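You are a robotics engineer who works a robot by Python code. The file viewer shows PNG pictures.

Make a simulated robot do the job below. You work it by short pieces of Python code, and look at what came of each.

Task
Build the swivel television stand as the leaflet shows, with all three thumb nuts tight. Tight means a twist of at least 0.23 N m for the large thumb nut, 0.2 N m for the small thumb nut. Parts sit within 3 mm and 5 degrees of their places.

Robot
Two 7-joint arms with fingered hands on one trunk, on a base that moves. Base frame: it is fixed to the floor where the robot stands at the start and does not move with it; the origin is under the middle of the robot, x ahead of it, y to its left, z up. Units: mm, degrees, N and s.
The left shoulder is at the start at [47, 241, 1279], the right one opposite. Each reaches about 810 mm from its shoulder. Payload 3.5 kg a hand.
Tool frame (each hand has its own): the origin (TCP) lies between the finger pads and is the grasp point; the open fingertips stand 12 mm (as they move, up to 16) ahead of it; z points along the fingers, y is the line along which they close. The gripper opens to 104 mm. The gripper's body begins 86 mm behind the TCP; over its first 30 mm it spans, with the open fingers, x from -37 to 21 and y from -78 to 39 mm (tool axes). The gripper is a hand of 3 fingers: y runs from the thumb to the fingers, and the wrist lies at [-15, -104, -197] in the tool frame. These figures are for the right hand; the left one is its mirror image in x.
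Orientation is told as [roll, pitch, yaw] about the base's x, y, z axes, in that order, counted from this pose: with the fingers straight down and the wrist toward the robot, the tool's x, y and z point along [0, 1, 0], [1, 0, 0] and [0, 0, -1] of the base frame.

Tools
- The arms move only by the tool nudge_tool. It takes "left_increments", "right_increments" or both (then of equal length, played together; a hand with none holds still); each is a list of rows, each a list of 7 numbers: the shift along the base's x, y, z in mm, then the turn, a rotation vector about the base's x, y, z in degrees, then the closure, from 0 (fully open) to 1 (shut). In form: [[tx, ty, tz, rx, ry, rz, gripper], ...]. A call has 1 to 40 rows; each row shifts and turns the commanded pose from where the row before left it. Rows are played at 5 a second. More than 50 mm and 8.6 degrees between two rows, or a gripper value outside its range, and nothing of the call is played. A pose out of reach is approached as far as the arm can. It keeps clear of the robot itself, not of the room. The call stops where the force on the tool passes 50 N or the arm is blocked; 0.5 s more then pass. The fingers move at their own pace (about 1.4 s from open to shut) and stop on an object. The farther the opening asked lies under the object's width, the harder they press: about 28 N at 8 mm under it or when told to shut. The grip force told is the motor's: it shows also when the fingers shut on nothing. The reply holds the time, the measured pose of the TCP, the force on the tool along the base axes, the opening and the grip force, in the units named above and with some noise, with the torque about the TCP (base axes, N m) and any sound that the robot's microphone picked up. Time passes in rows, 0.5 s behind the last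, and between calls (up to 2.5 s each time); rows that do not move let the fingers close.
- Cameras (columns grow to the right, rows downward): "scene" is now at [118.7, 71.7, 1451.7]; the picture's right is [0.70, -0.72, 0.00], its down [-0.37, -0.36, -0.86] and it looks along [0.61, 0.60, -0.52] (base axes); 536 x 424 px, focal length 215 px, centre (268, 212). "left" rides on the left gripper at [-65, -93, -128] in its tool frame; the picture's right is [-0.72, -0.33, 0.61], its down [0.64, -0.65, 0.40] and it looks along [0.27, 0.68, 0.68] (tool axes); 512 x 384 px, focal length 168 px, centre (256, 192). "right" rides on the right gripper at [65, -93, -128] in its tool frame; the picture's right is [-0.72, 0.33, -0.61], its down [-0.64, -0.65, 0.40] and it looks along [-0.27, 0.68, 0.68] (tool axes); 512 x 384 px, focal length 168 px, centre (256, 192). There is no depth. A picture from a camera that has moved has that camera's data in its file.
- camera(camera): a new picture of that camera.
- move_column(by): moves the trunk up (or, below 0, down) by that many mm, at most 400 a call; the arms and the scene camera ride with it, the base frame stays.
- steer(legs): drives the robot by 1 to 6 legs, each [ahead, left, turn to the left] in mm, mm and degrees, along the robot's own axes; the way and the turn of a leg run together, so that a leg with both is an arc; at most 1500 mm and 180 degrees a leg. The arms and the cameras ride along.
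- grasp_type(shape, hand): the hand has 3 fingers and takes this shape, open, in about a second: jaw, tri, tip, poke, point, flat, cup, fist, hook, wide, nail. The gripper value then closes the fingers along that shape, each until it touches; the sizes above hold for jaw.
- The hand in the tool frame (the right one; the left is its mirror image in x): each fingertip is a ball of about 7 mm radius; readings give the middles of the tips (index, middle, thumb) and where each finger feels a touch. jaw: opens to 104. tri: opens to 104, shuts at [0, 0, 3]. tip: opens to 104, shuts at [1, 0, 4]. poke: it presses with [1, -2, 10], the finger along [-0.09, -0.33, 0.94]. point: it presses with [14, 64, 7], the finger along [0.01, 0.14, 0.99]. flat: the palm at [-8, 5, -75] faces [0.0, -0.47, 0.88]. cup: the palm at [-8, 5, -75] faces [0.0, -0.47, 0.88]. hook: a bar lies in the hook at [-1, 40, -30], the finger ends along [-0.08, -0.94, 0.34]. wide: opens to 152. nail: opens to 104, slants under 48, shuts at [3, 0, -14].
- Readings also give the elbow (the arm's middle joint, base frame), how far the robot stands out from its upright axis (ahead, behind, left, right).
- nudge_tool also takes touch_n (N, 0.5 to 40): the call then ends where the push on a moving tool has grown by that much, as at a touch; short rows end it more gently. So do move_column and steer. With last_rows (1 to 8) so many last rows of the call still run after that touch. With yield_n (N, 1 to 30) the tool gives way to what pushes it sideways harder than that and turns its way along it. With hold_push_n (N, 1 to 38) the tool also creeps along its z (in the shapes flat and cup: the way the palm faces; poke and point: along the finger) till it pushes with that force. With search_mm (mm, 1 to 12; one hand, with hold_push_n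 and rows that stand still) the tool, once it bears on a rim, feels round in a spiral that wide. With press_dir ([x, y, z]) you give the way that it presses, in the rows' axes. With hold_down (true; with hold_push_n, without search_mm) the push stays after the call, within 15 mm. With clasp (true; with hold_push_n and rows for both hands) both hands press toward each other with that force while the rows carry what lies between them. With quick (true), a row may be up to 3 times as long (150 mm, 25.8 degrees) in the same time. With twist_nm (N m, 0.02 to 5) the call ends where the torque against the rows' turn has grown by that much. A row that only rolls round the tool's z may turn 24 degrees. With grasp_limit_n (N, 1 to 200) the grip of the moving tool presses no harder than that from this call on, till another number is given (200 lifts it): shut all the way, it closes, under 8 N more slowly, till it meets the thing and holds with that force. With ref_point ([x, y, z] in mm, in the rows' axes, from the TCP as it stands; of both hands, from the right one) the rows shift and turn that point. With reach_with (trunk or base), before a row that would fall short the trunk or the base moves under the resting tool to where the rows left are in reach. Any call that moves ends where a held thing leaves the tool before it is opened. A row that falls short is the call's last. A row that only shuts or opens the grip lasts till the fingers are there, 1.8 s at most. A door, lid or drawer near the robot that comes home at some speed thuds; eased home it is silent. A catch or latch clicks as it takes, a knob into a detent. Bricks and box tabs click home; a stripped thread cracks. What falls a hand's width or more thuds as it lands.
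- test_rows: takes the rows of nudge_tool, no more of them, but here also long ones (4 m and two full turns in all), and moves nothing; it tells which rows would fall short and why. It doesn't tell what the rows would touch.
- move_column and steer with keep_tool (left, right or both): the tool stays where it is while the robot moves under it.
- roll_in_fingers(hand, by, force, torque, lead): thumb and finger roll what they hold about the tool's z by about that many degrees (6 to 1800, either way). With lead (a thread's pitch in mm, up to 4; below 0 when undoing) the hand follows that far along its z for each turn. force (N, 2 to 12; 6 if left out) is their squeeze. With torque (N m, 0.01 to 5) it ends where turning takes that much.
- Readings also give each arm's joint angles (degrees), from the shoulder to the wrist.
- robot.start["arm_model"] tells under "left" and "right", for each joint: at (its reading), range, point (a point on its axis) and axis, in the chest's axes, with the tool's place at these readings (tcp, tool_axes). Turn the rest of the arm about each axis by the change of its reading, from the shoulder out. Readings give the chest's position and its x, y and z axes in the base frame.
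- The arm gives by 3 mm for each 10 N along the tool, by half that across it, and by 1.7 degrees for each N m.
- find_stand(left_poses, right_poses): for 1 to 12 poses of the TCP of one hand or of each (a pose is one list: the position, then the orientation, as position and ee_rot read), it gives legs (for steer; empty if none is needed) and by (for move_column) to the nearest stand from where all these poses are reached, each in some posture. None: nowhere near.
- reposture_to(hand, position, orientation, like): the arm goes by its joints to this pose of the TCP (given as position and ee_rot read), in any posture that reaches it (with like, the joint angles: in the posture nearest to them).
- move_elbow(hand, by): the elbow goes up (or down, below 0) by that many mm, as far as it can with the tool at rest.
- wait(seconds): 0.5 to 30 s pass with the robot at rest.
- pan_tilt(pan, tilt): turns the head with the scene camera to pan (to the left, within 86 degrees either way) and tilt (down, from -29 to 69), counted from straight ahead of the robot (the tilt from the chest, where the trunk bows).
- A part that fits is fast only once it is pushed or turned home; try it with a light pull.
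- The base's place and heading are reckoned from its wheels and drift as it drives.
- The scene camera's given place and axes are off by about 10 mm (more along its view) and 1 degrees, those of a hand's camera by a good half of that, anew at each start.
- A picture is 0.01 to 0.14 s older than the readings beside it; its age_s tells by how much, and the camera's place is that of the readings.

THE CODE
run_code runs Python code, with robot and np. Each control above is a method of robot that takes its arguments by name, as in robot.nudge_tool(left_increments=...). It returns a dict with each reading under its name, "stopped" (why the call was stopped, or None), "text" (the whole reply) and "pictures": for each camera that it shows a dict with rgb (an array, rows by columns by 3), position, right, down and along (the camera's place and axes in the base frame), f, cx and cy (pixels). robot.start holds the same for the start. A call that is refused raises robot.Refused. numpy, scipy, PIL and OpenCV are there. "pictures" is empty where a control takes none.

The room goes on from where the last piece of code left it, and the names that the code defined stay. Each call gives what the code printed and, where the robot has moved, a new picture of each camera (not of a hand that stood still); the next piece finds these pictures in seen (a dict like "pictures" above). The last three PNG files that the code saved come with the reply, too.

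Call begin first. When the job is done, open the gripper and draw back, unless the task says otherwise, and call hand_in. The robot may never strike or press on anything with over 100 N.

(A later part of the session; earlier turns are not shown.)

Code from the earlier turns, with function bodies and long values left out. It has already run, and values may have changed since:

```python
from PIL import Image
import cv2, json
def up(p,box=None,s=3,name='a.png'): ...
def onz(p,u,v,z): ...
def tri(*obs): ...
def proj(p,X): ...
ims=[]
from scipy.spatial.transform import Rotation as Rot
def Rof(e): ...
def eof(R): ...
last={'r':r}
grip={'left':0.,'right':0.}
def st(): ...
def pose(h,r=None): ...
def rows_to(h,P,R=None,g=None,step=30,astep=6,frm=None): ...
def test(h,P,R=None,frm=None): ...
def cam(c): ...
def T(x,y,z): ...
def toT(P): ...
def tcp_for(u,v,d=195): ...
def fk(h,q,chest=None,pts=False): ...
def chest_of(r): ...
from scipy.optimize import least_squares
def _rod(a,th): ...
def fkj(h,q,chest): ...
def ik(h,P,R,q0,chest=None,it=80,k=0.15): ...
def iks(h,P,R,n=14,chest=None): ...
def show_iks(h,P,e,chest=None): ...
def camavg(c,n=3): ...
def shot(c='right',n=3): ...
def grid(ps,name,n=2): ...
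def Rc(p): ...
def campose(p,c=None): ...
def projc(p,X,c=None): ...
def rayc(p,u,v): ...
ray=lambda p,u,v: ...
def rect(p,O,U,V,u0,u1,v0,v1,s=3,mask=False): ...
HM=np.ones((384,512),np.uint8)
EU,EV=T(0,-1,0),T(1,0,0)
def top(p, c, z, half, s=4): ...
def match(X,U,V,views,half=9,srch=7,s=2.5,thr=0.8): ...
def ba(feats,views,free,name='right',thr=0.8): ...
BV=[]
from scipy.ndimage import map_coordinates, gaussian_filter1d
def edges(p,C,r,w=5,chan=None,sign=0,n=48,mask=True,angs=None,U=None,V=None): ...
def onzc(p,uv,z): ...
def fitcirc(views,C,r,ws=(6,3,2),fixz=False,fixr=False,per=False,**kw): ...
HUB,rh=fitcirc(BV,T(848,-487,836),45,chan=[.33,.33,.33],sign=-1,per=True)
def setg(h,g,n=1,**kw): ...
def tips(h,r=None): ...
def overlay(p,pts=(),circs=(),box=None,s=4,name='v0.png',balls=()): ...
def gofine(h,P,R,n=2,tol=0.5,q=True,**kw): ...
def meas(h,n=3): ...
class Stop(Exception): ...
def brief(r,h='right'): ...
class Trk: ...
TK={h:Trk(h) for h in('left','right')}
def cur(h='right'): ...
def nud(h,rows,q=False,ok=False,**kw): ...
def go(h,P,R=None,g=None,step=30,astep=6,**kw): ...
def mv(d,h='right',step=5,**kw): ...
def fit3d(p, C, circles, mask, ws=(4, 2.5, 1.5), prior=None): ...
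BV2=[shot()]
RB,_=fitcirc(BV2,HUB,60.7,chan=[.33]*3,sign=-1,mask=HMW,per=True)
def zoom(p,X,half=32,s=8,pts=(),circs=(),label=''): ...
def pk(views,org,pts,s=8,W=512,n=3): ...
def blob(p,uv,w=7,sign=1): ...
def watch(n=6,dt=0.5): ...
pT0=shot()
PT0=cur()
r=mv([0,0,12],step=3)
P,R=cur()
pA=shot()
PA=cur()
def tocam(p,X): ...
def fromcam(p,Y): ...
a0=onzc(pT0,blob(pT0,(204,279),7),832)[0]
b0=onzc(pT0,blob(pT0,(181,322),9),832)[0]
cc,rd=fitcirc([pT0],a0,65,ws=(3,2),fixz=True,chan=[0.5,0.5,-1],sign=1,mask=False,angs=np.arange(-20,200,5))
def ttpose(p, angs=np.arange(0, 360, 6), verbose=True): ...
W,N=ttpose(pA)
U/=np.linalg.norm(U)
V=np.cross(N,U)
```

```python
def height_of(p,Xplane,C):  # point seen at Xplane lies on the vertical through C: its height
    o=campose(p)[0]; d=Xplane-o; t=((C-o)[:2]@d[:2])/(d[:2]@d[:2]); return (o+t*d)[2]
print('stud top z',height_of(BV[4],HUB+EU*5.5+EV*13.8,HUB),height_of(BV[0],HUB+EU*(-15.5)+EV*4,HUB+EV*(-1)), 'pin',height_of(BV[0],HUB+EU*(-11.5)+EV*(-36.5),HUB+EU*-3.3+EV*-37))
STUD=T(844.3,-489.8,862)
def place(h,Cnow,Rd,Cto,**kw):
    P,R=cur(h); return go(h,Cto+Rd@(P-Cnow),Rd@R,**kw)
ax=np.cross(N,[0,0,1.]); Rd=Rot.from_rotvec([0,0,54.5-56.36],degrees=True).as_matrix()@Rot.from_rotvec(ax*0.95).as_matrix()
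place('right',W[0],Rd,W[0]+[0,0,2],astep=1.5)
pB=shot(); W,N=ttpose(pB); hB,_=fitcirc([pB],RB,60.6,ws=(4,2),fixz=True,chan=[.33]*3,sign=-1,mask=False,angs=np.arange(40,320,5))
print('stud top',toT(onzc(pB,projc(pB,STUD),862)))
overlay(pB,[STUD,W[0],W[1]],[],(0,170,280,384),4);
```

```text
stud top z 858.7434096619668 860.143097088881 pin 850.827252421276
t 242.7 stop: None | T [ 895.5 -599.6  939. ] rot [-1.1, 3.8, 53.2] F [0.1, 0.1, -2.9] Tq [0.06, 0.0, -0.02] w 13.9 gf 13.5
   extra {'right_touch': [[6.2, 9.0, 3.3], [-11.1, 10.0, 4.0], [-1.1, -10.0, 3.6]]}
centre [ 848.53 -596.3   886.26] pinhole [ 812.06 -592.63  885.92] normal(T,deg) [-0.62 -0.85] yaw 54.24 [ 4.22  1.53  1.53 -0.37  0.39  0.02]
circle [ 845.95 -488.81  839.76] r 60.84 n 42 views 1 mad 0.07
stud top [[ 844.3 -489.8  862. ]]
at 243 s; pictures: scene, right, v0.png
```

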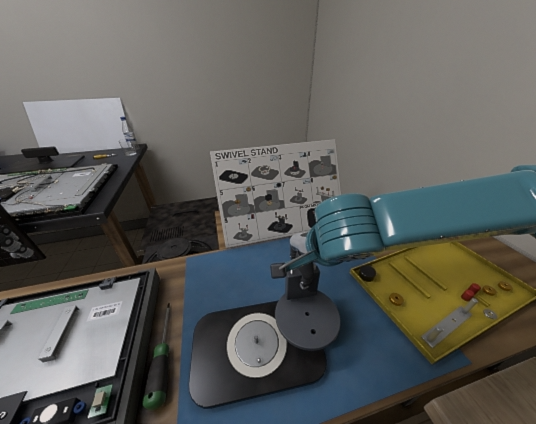

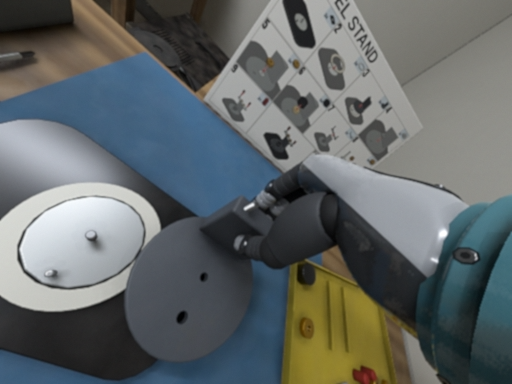

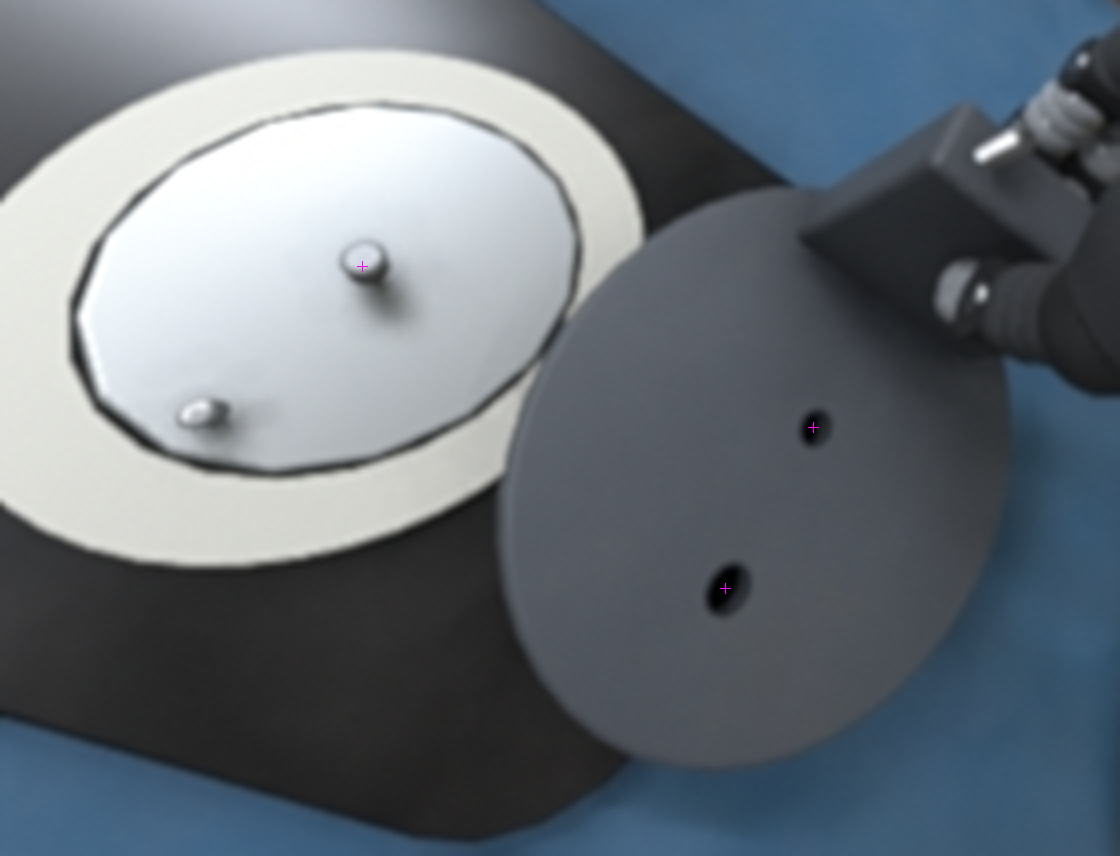

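```python
mv(T(-3.3,107.8,0),step=10,q=True)
mv([0,0,-14],step=2,touch_n=1.5,q=True)
brief(last['r'])
pC=shot(); W,N=ttpose(pC); ps=shot('scene')
a=zoom(pC,W[0]*0.5+W[1]*0.5,half=36,s=10,pts=[STUD-[0,0,2]]); 
b=cv2.resize(ps['rgb'][290:400,205:315],(720,720),interpolation=cv2.INTER_CUBIC)
grid([a,b],'v0.png')
```

```text
t 247.3 stop: None | T [ 892.2 -491.9  924.9] rot [-1.1, 3.8, 53.2] F [0.3, -0.3, -2.5] Tq [0.03, -0.02, -0.04] w 13.9 gf 14.1
   extra {'right_touch': [[5.4, 9.7, 4.7], [-10.7, 8.6, 4.0], [1.6, -10.4, 3.5]]}
centre [ 846.02 -487.56  871.38] pinhole [ 809.76 -482.19  870.91] normal(T,deg) [-0.73  0.05] yaw 51.59 [ 2.34  3.28  2.94 -0.2   0.2   0.02]
at 247 s; pictures: scene, right, v0.png
```

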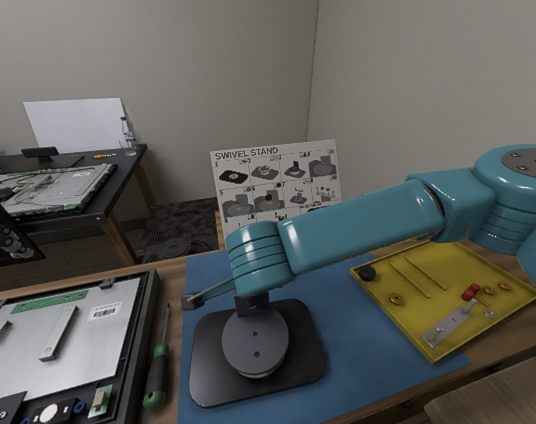

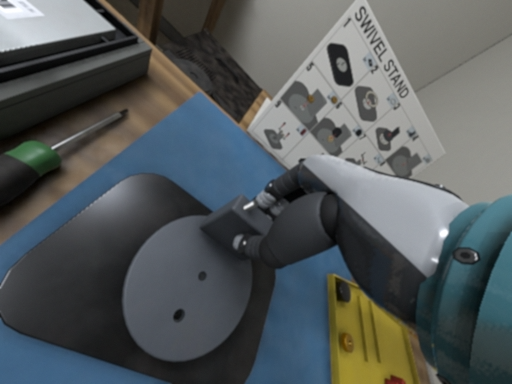

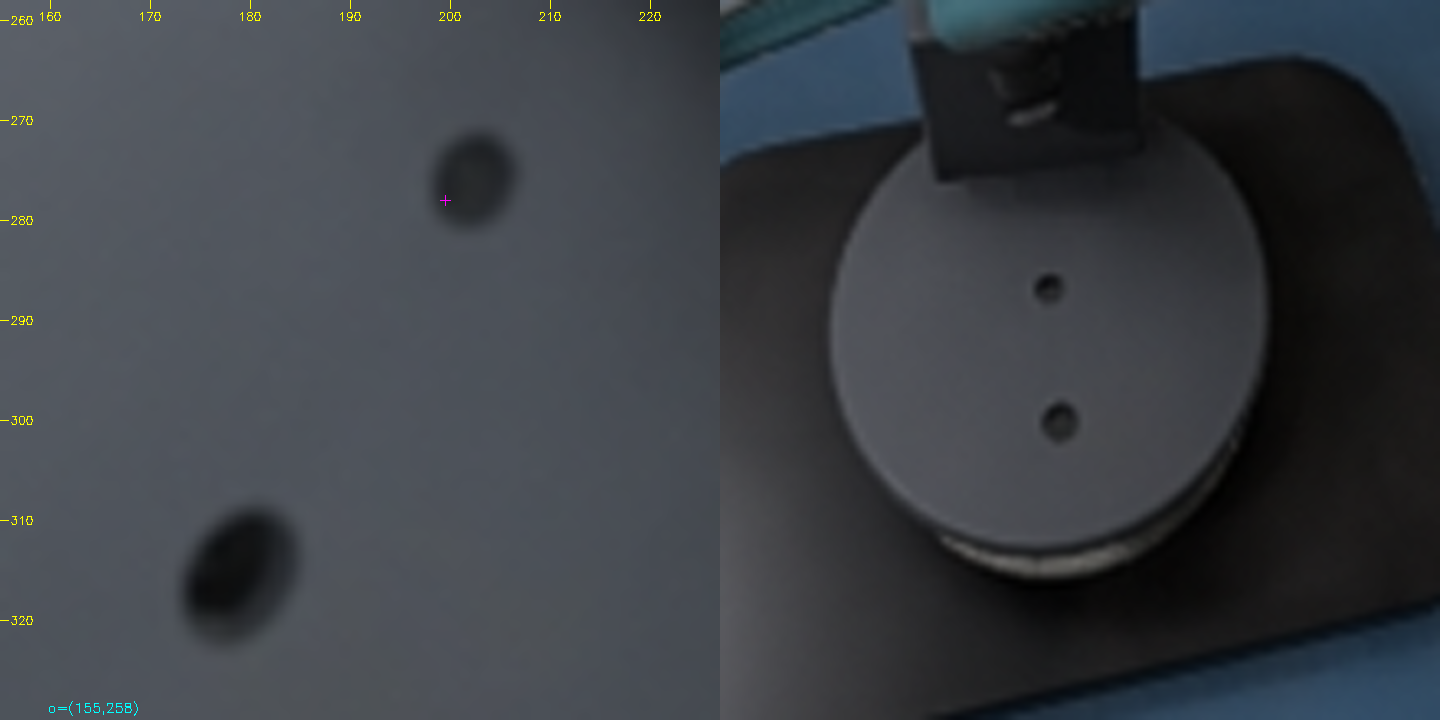

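```python
place('right',W[0],Rot.from_rotvec([0,0,2.7],degrees=True).as_matrix(),W[0]+T(-0.6,-1.9,0),astep=1)
r=mv([0,0,-12],step=1,touch_n=1.5,ok=True)
pC=shot(); W,N=ttpose(pC); ps=shot('scene')
def two(pC,ps,X):
    a=zoom(pC,X,half=36,s=10); b=cv2.resize(ps['rgb'][290:400,205:315],(720,720),interpolation=cv2.INTER_CUBIC); grid([a,b],'v0.png')
two(pC,ps,W[0]*.5+W[1]*.5)
```

```text
t 248.4 stop: None | T [ 891.7 -491.9  925.2] rot [-1.0, 3.9, 55.6] F [-0.2, 0.2, -2.7] Tq [0.09, -0.04, 0.0] w 13.9 gf 14.0
   extra {'right_touch': [[6.8, 10.6, 5.4], [-11.3, 8.6, 4.1], [0.2, -10.8, 2.7]]}
t 250.8 stop: stopped in row 9 (right hand): the force on the tool changed by as much as was asked; the commanded pose now lies on the row's line, as far along as the tool got | T [ 892.8 -491.6  917.5] rot [-0.8, 4.0, 55.5] F [-1.1, -1.6, -1.7] Tq [0.02, 0.01, 0.01] w 13.9 gf 13.8
   extra {'right_touch': [[6.2, 9.9, 4.0], [-12.0, 10.0, 3.9], [-0.3, -9.9, 2.3]]}
centre [ 842.95 -489.44  866.64] pinhole [ 806.37 -487.02  867.04] normal(T,deg) [ 0.6  -0.45] yaw 56.21 [ 2.97  1.45  1.31  0.02 -0.03  0.  ]
at 251 s; pictures: scene, right, v0.png
```

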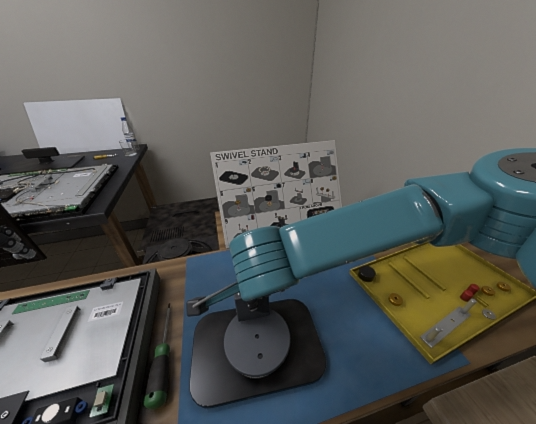

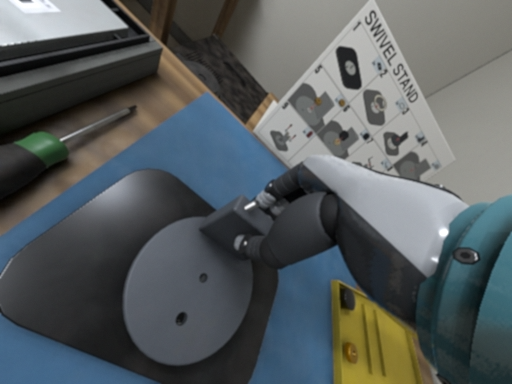

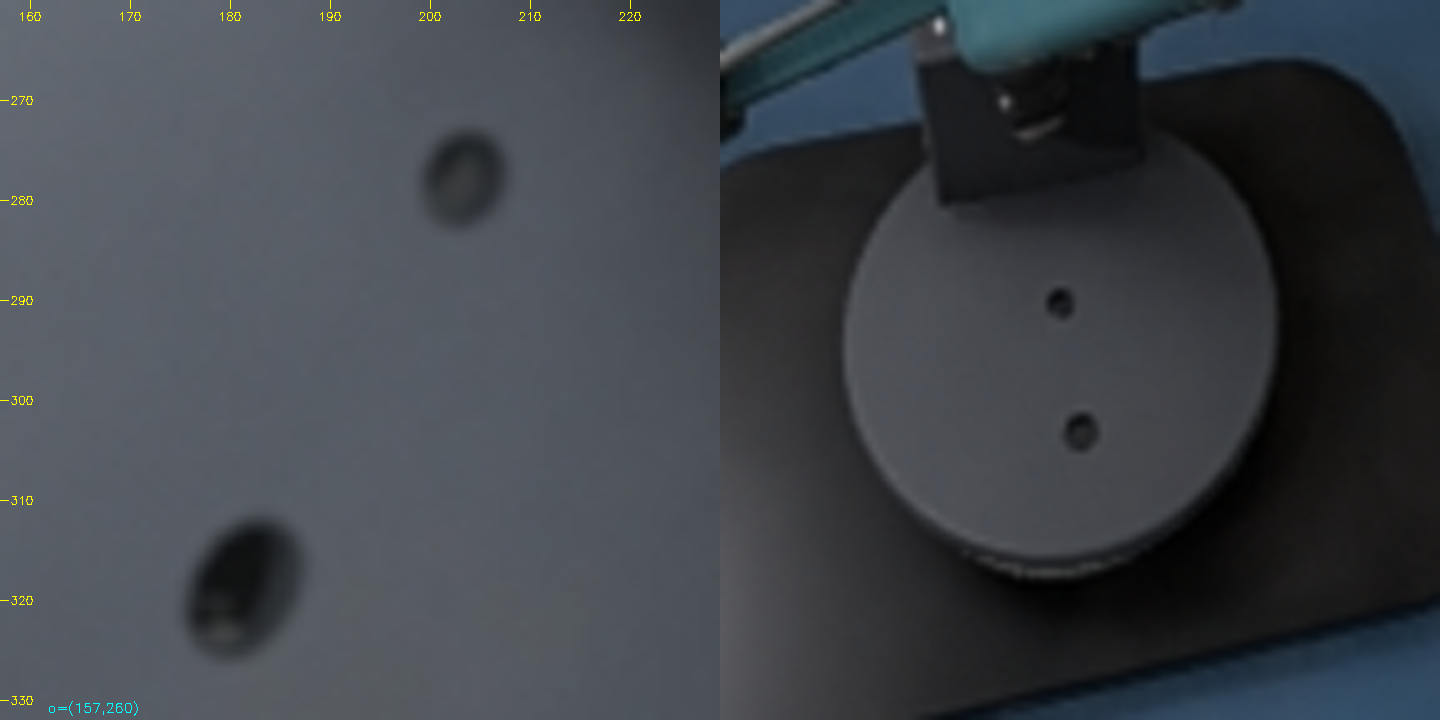

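```python
def force(h='right',s=1.0):
    r=robot.wait(seconds=s); last['r']=r; F=np.array(r[h+'_mean force']); print('  F(T)',toT(F),'Tq(T)',toT(r[h+'_wrist_torque']),'pos',toT(r[h+'_position']).round(1),'w',r[h+'_grip_width']); return F
force()
for i in range(3):
    mv([0,0,-1.5],q=True); F=force()
    if F[2]>0.5: break
pC=shot(); W,N=ttpose(pC); ps=shot('scene'); two(pC,ps,W[0]*.5+W[1]*.5)
```

```text
F(T) [ 0.07 -0.08 -1.9 ] Tq(T) [ 0.01 -0.03  0.02] pos [ 892.8 -491.6  917.8] w 13.9
  F(T) [ 0.45 -0.03 -0.69] Tq(T) [ 0.02 -0.01 -0.01] pos [ 892.4 -491.5  917.2] w 13.9
  F(T) [ 1.19 -0.19  0.74] Tq(T) [-0.    0.02  0.02] pos [ 891.6 -491.5  917. ] w 14.0
centre [ 842.64 -491.7   864.83] pinhole [ 806.07 -489.37  865.96] normal(T,deg) [1.78 0.14] yaw 56.35 [ 2.12  1.02  0.46  0.07 -0.08 -0.  ]
at 255 s; pictures: scene, v0.png
```

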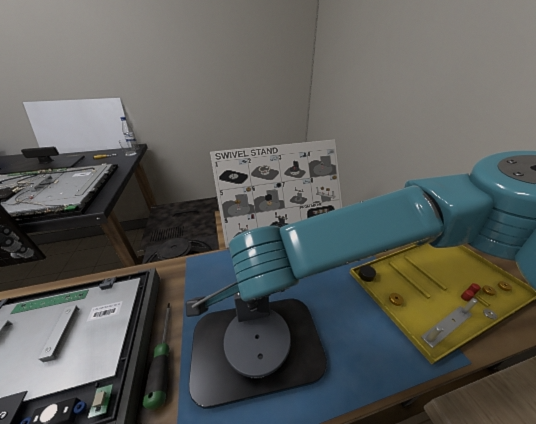

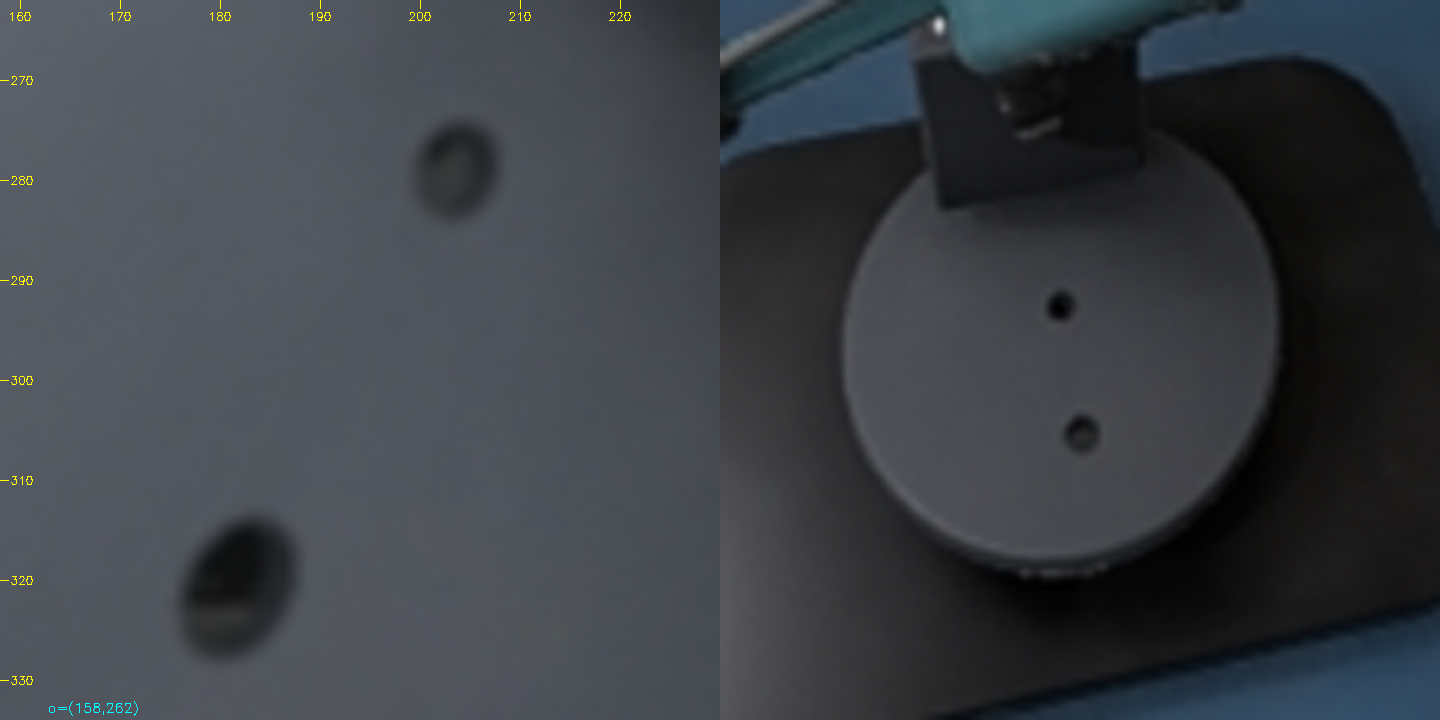

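```python
ang=np.radians(54.9); BX=np.array([np.cos(ang),np.sin(ang),0]); BY=np.array([-np.sin(ang),np.cos(ang),0])
def edgeline(p,A,B,nrm,w=7,n=14,chan=(-1,0,1)):
    im=p['rgb'].astype(float); out=[]; rr=np.arange(-w,w,0.25)
    for t in np.linspace(0,1,n):
        X=A+(B-A)*t+rr[:,None]*nrm; uv=projc(p,X)
        if (uv<2).any() or (uv[:,0]>im.shape[1]-3).any() or (uv[:,1]>im.shape[0]-3).any(): continue
        pr=np.stack([map_coordinates(im[...,k],[uv[:,1]-.5,uv[:,0]-.5],order=1) for k in range(3)],1)@np.array(chan,float)
        g=gaussian_filter1d(pr,3,order=1,mode='nearest'); i=g.argmax()
        if i<3 or i>len(rr)-4 or g[i]<1.0 or pr[-1]-pr[0]<15: continue
        out.append(X[i]+nrm*0.25*0.5*(g[i-1]-g[i+1])/(g[i-1]-2*g[i]+g[i+1]))
    return np.array(out).reshape(-1,3)
def plate(p,C=None,z=837.3,hx=83,hy=129):
    C=np.r_[(STUD if C is None else C)[:2],z]; o={}
    for k,(nr,d,al,l) in dict(back=(BX,hx,BY,90),front=(-BX,hx,BY,90),left=(BY,hy,BX,45),right=(-BY,hy,BX,45)).items():
        E=edgeline(p,C+nr*d-al*l,C+nr*d+al*l,nr,n=24)
        if len(E)>=4:
            s=(E-C)@al; dd=(E-C)@nr; m=np.abs(dd-np.median(dd))<1.5; pf=np.polyfit(s[m],dd[m],1)
            o[k]=(round(float(np.median(dd)),2),round(float(np.degrees(pf[0])),1),int(m.sum()),round(float(s[m].mean())))
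    return o
for p in (BV[1],BV[2],BV[4],BV[5],BV2[1],BV2[2],pA,pB,pC): print(plate(p))
print('ring edge through pin hole',np.linalg.norm((onzc(pC,(180.5,321.3),840)[0]-STUD)[:2]))
print('hole top',toT(onzc(pC,(203.6,279),865)),toT(onzc(pC,(181.8,320.7),866)))
```

```text
{'back': (85.26, 0.2, 24, 0), 'front': (83.27, -0.0, 24, 0), 'left': (130.69, 0.5, 24, 0), 'right': (134.37, 0.3, 15, -13)}
{'back': (84.31, 0.3, 24, 0), 'right': (126.07, 0.4, 24, 0)}
{'back': (83.15, 0.3, 21, 12), 'front': (83.68, 0.0, 23, -4), 'left': (131.2, -0.3, 23, 2), 'right': (124.63, 0.3, 24, 0)}
{'back': (84.04, 0.3, 24, 0), 'front': (83.17, -0.1, 9, 27), 'left': (130.69, 0.1, 24, 0), 'right': (127.08, -1.3, 8, 31)}
{'back': (83.63, 0.3, 24, 0), 'right': (126.96, 1.2, 9, -29)}
{'back': (82.5, 0.2, 24, 0), 'front': (84.43, 0.0, 24, 0), 'left': (127.42, -0.2, 14, 20), 'right': (130.25, -0.1, 10, 6)}
{'back': (83.63, 0.2, 21, 12)}
{'back': (85.71, 0.6, 22, 8), 'front': (82.75, -0.1, 4, -39)}
{'back': (83.81, 0.1, 9, 59), 'front': (82.75, -0.1, 11, 51), 'left': (129.43, 0.3, 24, 0), 'right': (126.89, 0.3, 24, 0)}
ring edge through pin hole 42.07177281178255
hole top [[ 841.94 -491.56  865.  ]] [[ 805.5  -489.68  866.  ]]
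at 255 s; pictures: none, as the robot has not moved
```

```python
def plate_c(p,C=None):
    o=plate(p,C); C=STUD if C is None else C
    dx=[o['back'][0]-83.6] if 'back' in o else []; dx+=[83.6-o['front'][0]] if 'front' in o else []
    dy=[o['left'][0]-128.3] if 'left' in o else []; dy+=[128.3-o['right'][0]] if 'right' in o else []
    return C+BX*np.mean(dx)+BY*np.mean(dy)
def holes(p,g0=(203.6,279),g1=(181.8,320.7)):
    out=[]
    for g,rr in((g0,4.2),(g1,4.7)):
        C=onzc(p,g,865)[0]
        for w in (2.5,1.5):
            e=np.array(edges(p,C,rr,w,[.33]*3,1,24,False)); Q=onzc(p,e,865)[:,:2]
            s=least_squares(lambda y:np.linalg.norm(Q-y[:2],axis=1)-y[2],np.r_[C[:2],rr],loss='soft_l1',f_scale=0.2).x; C=np.r_[s[:2],865]
        out.append(projc(p,C))
    return np.array(out)
print(holes(pC))
mv([0,0,1.2],q=True); force()
for i in range(4):
    mv(T(0.75,0.6,0),q=True); F=force()
pC=shot(); W,N=ttpose(pC); ps=shot('scene'); two(pC,ps,W[0]*.5+W[1]*.5); h=holes(pC); print('hole',toT(onzc(pC,h[0],W[0][2])),'stud',toT(plate_c(pC)))
```

```text
[[203.68 279.12]
 [181.96 320.96]]
  F(T) [-0.29  0.2  -1.32] Tq(T) [0. 0. 0.] pos [ 891.6 -491.5  917.5] w 14.0
  F(T) [ 0.14 -0.29 -0.5 ] Tq(T) [-0.05  0.04 -0.02] pos [ 892.7 -491.5  917.2] w 14.0
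  F(T) [-0.38 -0.22 -1.12] Tq(T) [-0.01  0.01  0.  ] pos [ 892.8 -491.6  916.5] w 14.0
  F(T) [-0.18 -0.33 -1.63] Tq(T) [-0.05  0.02  0.02] pos [ 892.5 -491.7  917.6] w 14.0
  F(T) [ 0.22 -0.43 -0.89] Tq(T) [-0.03  0.02  0.01] pos [ 892.9 -488.1  916.5] w 14.2
centre [ 843.56 -488.57  866.52] pinhole [ 806.98 -486.5   867.8 ] normal(T,deg) [2.08 1.36] yaw 56.76 [ 1.83  1.58 -0.64  0.01 -0.01  0.  ]
hole [[ 842.92 -488.92  866.52]] stud [ 844.42 -486.93  862.  ]
at 262 s; pictures: scene, v0.png
```

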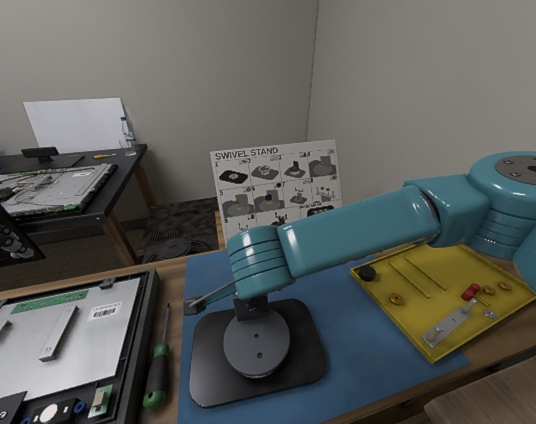

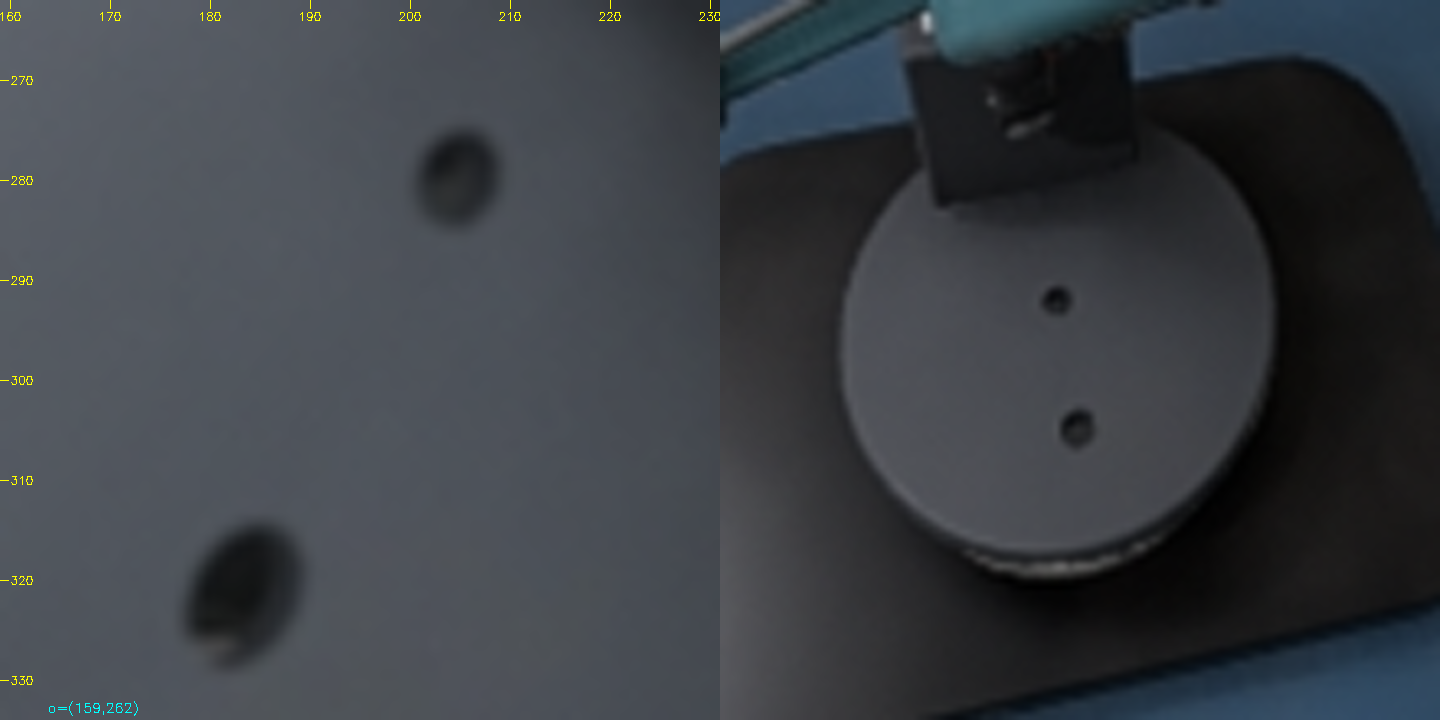

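```python
def ttpose(p,verbose=True):
    piv=tocam(pT0,PT0[0]+PT0[1]@np.array([-1,-1,3.7])); Y=tocam(pT0,REFH); up0=campose(pT0)[1].T@[0,0,1.]
    obs=holes(p,blob(p,(204,278),8),blob(p,(181,319),10))
    def tr(x):
        R=Rot.from_rotvec(x[:3],degrees=True).as_matrix(); return fromcam(p,(Y-piv)@R.T+piv+x[3:]),campose(p)[1]@R@up0
    def res(x):
        W,N=tr(x); return np.r_[(projc(p,W[:2])-obs).ravel()/0.15,x[3:]/0.4,x[:3]/10]
    s=least_squares(res,np.zeros(6)); W,N=tr(s.x)
    if verbose: print('centre',toT(W[0]),'normal(T,deg)',np.degrees(toT(N)[:2]),'yaw',np.degrees(np.arctan2(*(W[0]-W[1])[[1,0]])).round(2))
    return W,N
def holes(p,g0,g1,z=None):
    out=[]; z=campose(p)[0][2]-178
    for g,rr in((g0,4.2),(g1,4.7)):
        C=onzc(p,g,z)[0]
        for w in (2.5,2,1.5):
            e=np.array(edges(p,C,rr,w,[.33]*3,1,24,False)); Q=onzc(p,e,z)[:,:2]
            s=least_squares(lambda y:np.linalg.norm(Q-y[:2],axis=1)-y[2],np.r_[C[:2],rr],loss='soft_l1',f_scale=0.2).x; C=np.r_[s[:2],z]
        out.append(projc(p,C))
    return np.array(out)
REFH=onzc(pT0,holes(pT0,(203.5,280),(181,322.5)),832); print(toT(REFH),np.linalg.norm(REFH[0]-REFH[1]),toT(cc))
def ttoff():
    p=shot(n=2); W,N=ttpose(p); s=plate_c(p); d=(s-(W[0]-7*N))*[1,1,0]; print('   offset',toT(d)[:2]); return p,W,N,d
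mv([0,0,5],step=2.5,q=True)
for i in range(4):
    pC,W,N,d=ttoff()
    if np.linalg.norm(d)<0.6: break
    mv(d*0.9,q=True)
```

```text
[[  907.92 -1083.2    832.  ]
 [  905.38 -1047.18   832.  ]] 36.11079060903024 [  908.51 -1082.77   832.  ]
centre [ 844.67 -487.66  871.82] normal(T,deg) [1.78 0.57] yaw 56.19
   offset [ 0.33 -0.22]
at 263 s; pictures: scene, right
```

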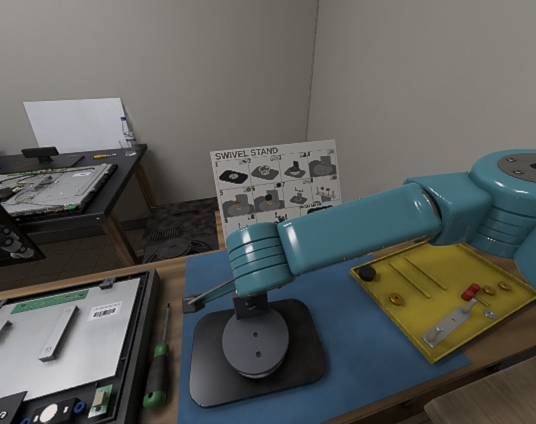

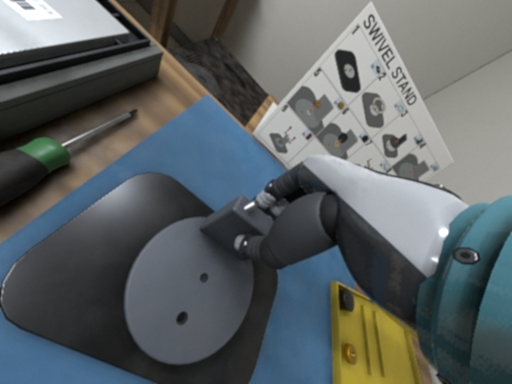

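```python
ax=np.cross(N,[0,0,1.]); Rd=Rot.from_rotvec([0,0,-1.4],degrees=True).as_matrix()@Rot.from_rotvec(ax*0.9).as_matrix()
place('right',W[0],Rd,W[0]+d,astep=1,q=True)
for i in range(4):
    pC,W,N,d=ttoff()
    if np.linalg.norm(d)<0.7: break
    mv(d*0.8,q=True)
for i in range(6):
    mv(d*0.6+[0,0,-2],q=True); F=force(s=0.6); pC,W,N,d=ttoff()
    if F[2]>-0.8: break
ps=shot('scene'); two(pC,ps,W[0]*.5+W[1]*.5)
```

```text
centre [ 844.61 -489.33  870.53] normal(T,deg) [-0.05  0.  ] yaw 54.98
   offset [-0.31  0.84]
centre [ 844.67 -489.69  870.48] normal(T,deg) [-0.03  0.16] yaw 54.94
   offset [-0.45  1.05]
centre [ 845.33 -487.94  871.17] normal(T,deg) [-0.09  0.27] yaw 54.98
   offset [ 0.19 -0.23]
  F(T) [-0.12  0.15 -2.58] Tq(T) [-0.01 -0.04 -0.01] pos [ 892.2 -490.9  920.2] w 14.2
centre [ 845.65 -487.92  869.08] normal(T,deg) [-0.03  0.15] yaw 54.96
   offset [-0.34 -0.03]
  F(T) [ 0.29 -0.49 -2.91] Tq(T) [ 0.01 -0.08 -0.01] pos [ 890.7 -490.5  920. ] w 12.9
centre [ 843.98 -489.34  866.55] normal(T,deg) [-0.19  1.01] yaw 55.95
   offset [0.24 1.25]
  F(T) [ 0.08  0.35 -2.78] Tq(T) [-0.02 -0.03  0.02] pos [ 892.2 -490.5  917.9] w 12.8
centre [ 844.67 -488.78  864.44] normal(T,deg) [-0.31  0.78] yaw 56.13
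   offset [-0.05  0.32]
  F(T) [-0.18  0.33 -2.32] Tq(T) [ 0.   -0.02 -0.01] pos [ 892.3 -489.9  915.3] w 12.9
centre [ 844.98 -487.14  863.79] normal(T,deg) [-0.29  1.61] yaw 55.04
   offset [-0.02 -0.48]
  F(T) [-0.16 -0.06 -2.46] Tq(T) [-0.01 -0.06  0.03] pos [ 892.3 -490.1  912.9] w 12.8
centre [ 845.05 -488.27  860.32] normal(T,deg) [0.32 2.22] yaw 54.22
   offset [-0.17  0.62]
  F(T) [ 0.08 -0.16 -2.59] Tq(T) [ 0.01 -0.05  0.01] pos [ 892.3 -489.4  911.4] w 12.8
centre [ 843.79 -488.75  858.74] normal(T,deg) [0.53 3.3 ] yaw 53.34
   offset [-0.2   1.08]
at 271 s; pictures: scene, right, v0.png
```

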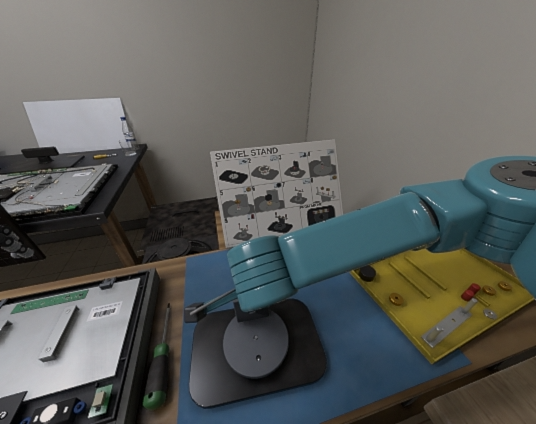

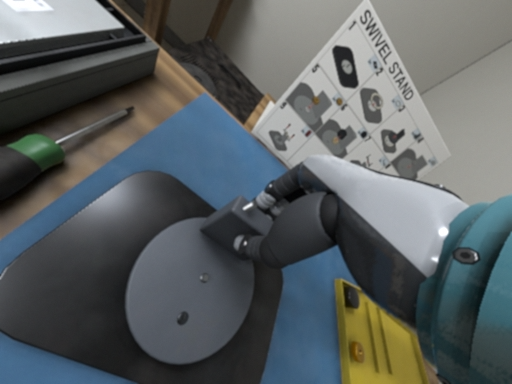

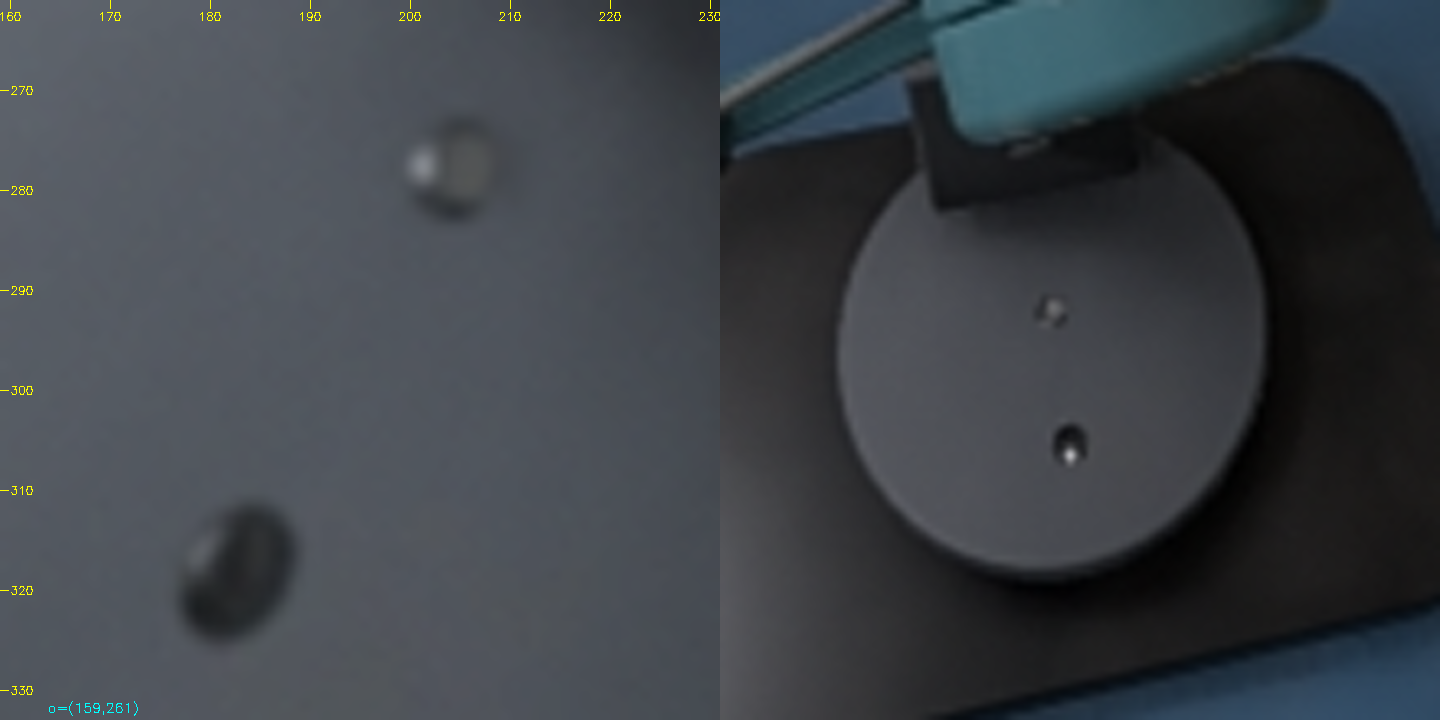

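```python
mv(T(0,-0.8,-1),q=True)
for i in range(8):
    mv([0,0,-2],step=1,q=True); F=force(s=0.6)
    if F[2]>0.3: break
pC=shot(); ps=shot('scene'); two(pC,ps,W[0]*.5+W[1]*.5-[0,0,8])
```

```text
F(T) [ 0.09 -0.09 -2.72] Tq(T) [-0.01 -0.09  0.04] pos [ 891.5 -490.1  907.8] w 12.8
  F(T) [-0.19 -0.03 -2.49] Tq(T) [-0.   -0.06 -0.04] pos [ 892.2 -490.5  905.9] w 12.8
  F(T) [ 0.04  0.08 -2.84] Tq(T) [-0.02 -0.12 -0.02] pos [ 892.5 -491.1  903. ] w 12.8
  F(T) [ 0.22 -0.51 -2.36] Tq(T) [-0.02 -0.07 -0.01] pos [ 891.7 -489.8  902.5] w 12.9
  F(T) [ 0.29 -0.87 -0.44] Tq(T) [-0.03 -0.07  0.04] pos [ 892.2 -490.5  900.5] w 13.3
  F(T) [-0.4  -0.6   4.05] Tq(T) [-0.02 -0.06  0.01] pos [ 892.5 -490.5  900. ] w 13.4
at 279 s; pictures: scene, right, v0.png
```

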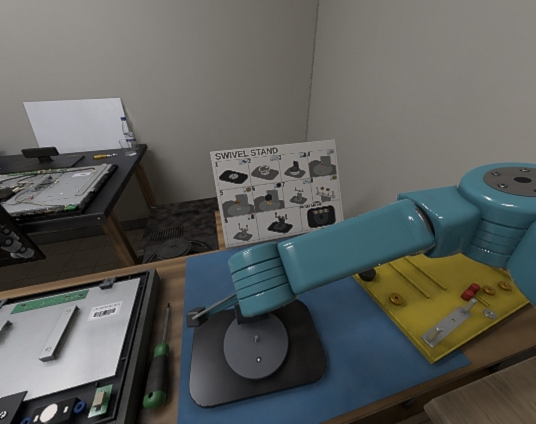

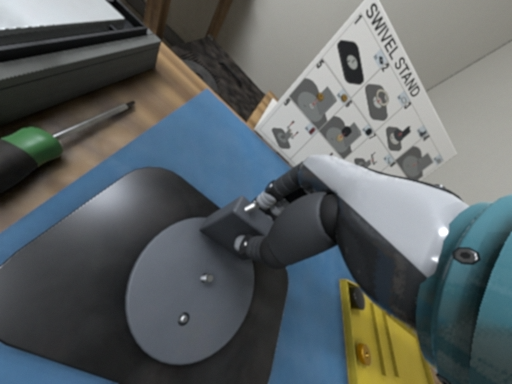

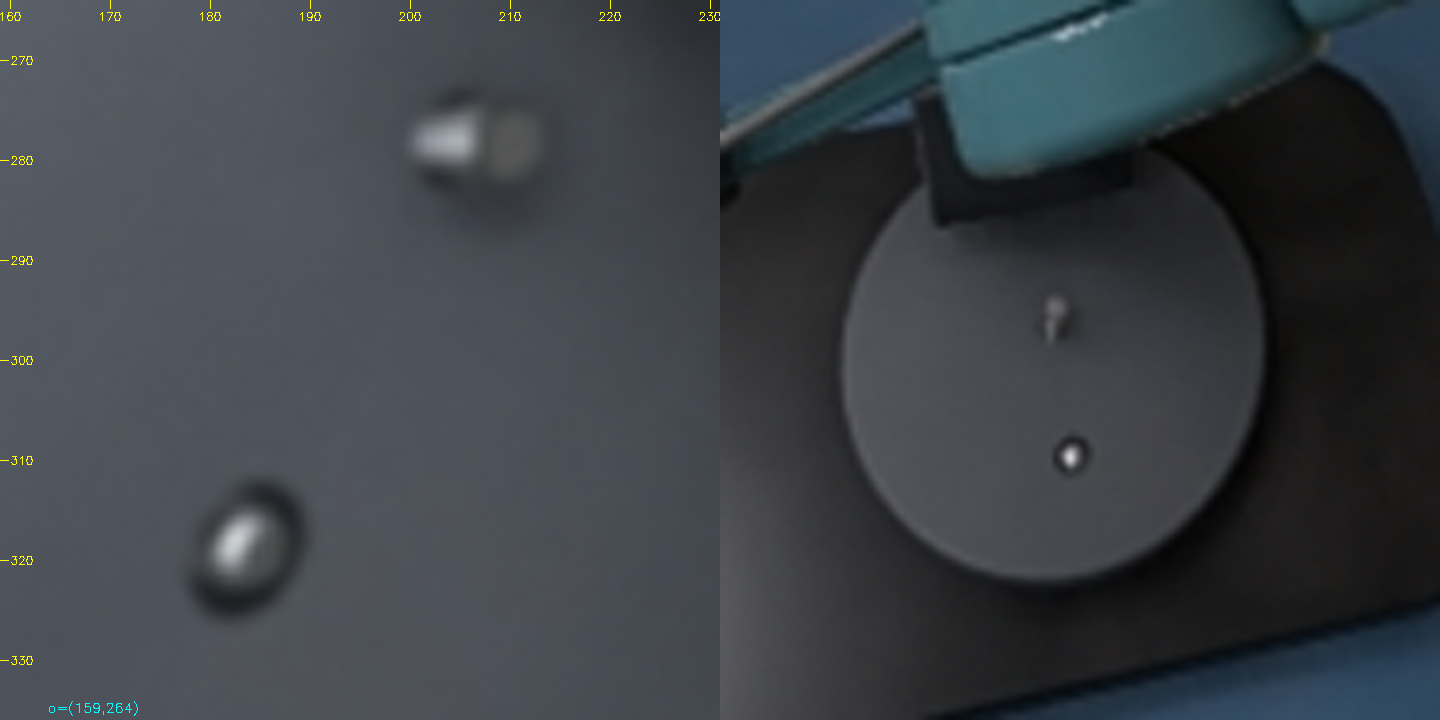

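```python
mv([0,0,1.5],q=True)
setg('right',0.75); setg('right',0.55,grasp_limit_n=200)
TK['right'].reset(last['r'])
mv([0,0,65],step=10,q=True)
r=robot.grasp_type(shape='nail',hand='right'); last['r']=r; grip['right']=0
setg('right',0.7)
CV=[]
for P,e in [(T(900,-560,975),[0,0,55]),(T(860,-600,960),[0,0,100]),(T(820,-560,960),[0,0,125]),(T(830,-520,975),[0,-10,55]),(T(950,-520,985),[0,10,65])]:
    t=test('right',P,e,cur()).split('\n')[0]; print(t)
    if 'every row' not in t: continue
    r=go('right',P,e,q=True); CV.append(shot()); print(toT(r['right_elbow']),r['right_joint angles'])
grid(CV,'v0.png')
```

```text
g 0.75 w 26.5 gf 0.0 [[6.3, 20.1, 3.7], [-11.2, 20.3, 3.4], [0.1, -21.4, 2.7]] F [0.8, 0.8, 0.4]
g 0.55 w 46.6 gf 0.1 [[5.8, 30.3, 4.3], [-11.3, 30.0, 3.7], [-0.3, -30.7, 3.0]] F [-0.5, -0.1, 0.4]
g 0.7 w 30.4 gf 0.0 [[2.1, 21.4, -14.2], [-9.0, -4.2, -46.8], [1.7, -22.7, -15.2]] F [-0.6, 0.1, -0.1]
every row is in reach
[ 717.08 -833.42 1201.3 ] [109.9, 23.0, -96.5, 118.7, 60.0, -81.2, 89.5]
every row is in reach
[ 639.55 -913.74 1185.2 ] [107.4, 44.4, -99.6, 124.2, 73.7, -50.1, 31.7]
every row is in reach
[ 656.2  -905.17 1186.3 ] [106.9, 41.1, -98.5, 123.9, 91.4, -47.1, 2.2]
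every row is in reach
[ 738.83 -798.69 1175.3 ] [104.1, 15.2, -94.7, 136.6, 46.4, -101.1, 108.8]
every row is in reach
[ 743.04 -789.79 1183.7 ] [105.1, 12.8, -88.6, 93.9, 72.1, -78.9, 62.4]
at 296 s; pictures: scene, right, v0.png
```

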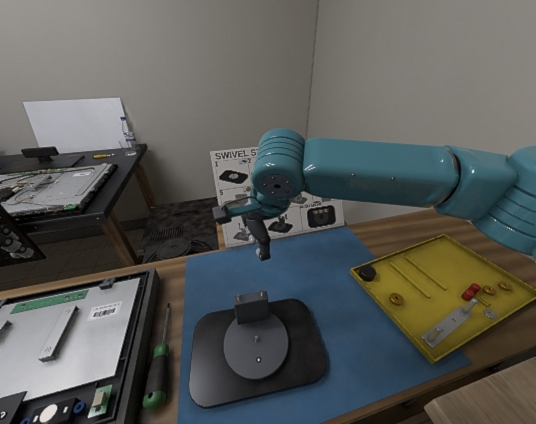

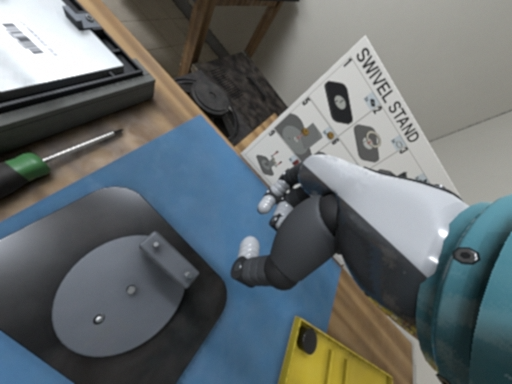

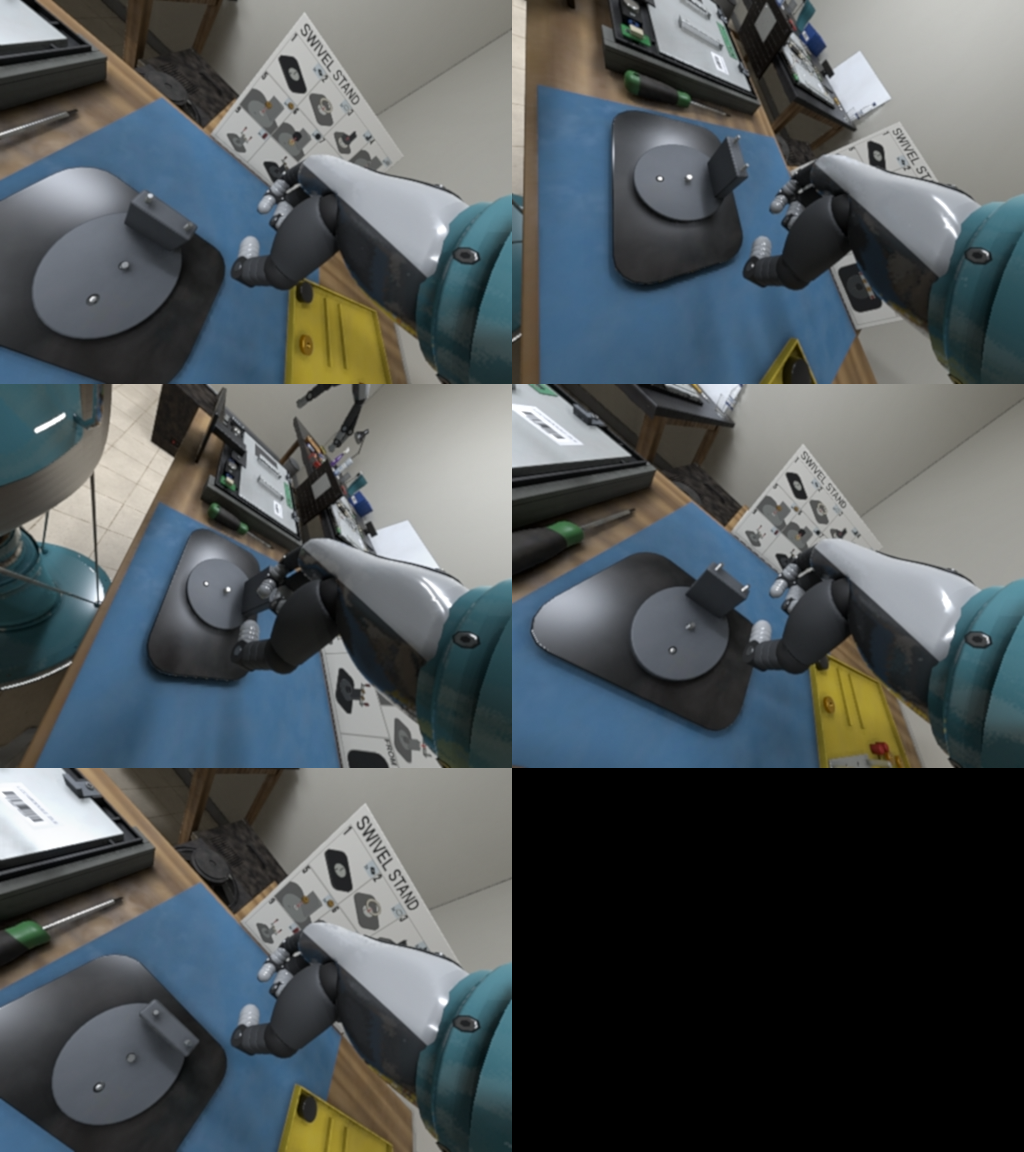

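```python
HMN=np.ones_like(HM); cv2.fillPoly(HMN,[np.array([(228,262),(240,232),(262,232),(255,205),(270,180),(305,150),(345,150),(512,188),(512,384),(413,384),(408,328),(335,258),(295,293),(235,288)])],0)
DISC,rd=fitcirc([CV[0],CV[3],CV[4],CV[1]],T(844.5,-489.5,847.5),65,ws=(3,2),chan=[.33]*3,sign=-1,mask=HMN,angs=np.arange(140,400,5),per=True)
for p in CV: print(plate(p))
ims=[zoom(p,T(845,-489.5,858),half=16,s=16,label=str(i)) for i,p in enumerate(CV)]
grid(ims,'v0.png',3)
ims=[zoom(p,T(890,-494,932),half=42,s=6,label=str(i)) for i,p in enumerate(CV)]
grid(ims,'v1.png',3)
go('right',T(830,-750,985),[0,0,45],q=True)
WV=[]
for P,e in [(T(800,-1000,930),[0,0,10]),(T(770,-1040,900),[0,0,-20]),(T(800,-1110,900),[0,0,10]),(T(850,-1080,910),[0,0,55])]:
    t=test('right',P,e,cur()).split('\n')[0]; print(t)
    if 'every row' not in t: continue
    r=go('right',P,e,q=True); WV.append(shot()); print(toT(r['right_elbow']),r['right_joint angles'])
grid(WV,'v2.png')
```

```text
circle [ 846.53 -487.89  846.33] r 64.91 n 187 views 4 mad 0.41
     [ 846.67 -488.82] 64.77 49
     [ 846.41 -488.06] 65.04 52
     [ 846.71 -487.3 ] 65.02 51
     [ 845.99 -487.62] 64.47 35
{'back': (85.39, 0.4, 11, -5), 'front': (81.78, 0.0, 4, 0), 'left': (129.57, 0.2, 10, 27), 'right': (127.78, 0.1, 24, 0)}
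{'back': (83.32, 0.8, 11, -51), 'front': (84.23, 0.2, 24, 0), 'left': (128.89, 0.3, 20, 8), 'right': (134.6, -0.2, 5, -9)}
code50:18: RankWarning: Polyfit may be poorly conditioned
  s=(E-C)@al; dd=(E-C)@nr; m=np.abs(dd-np.median(dd))<1.5; pf=np.polyfit(s[m],dd[m],1)
Traceback (most recent call last):
  File "code56", line 4, in <module>
    for p in CV: print(plate(p))
                       ~~~~~^^^
  File "code50", line 18, in plate
    s=(E-C)@al; dd=(E-C)@nr; m=np.abs(dd-np.median(dd))<1.5; pf=np.polyfit(s[m],dd[m],1)
                                                                ~~~~~~~~~~^^^^^^^^^^^^^^
TypeError: expected non-empty vector for x
at 296 s; pictures: none, as the robot has not moved
```

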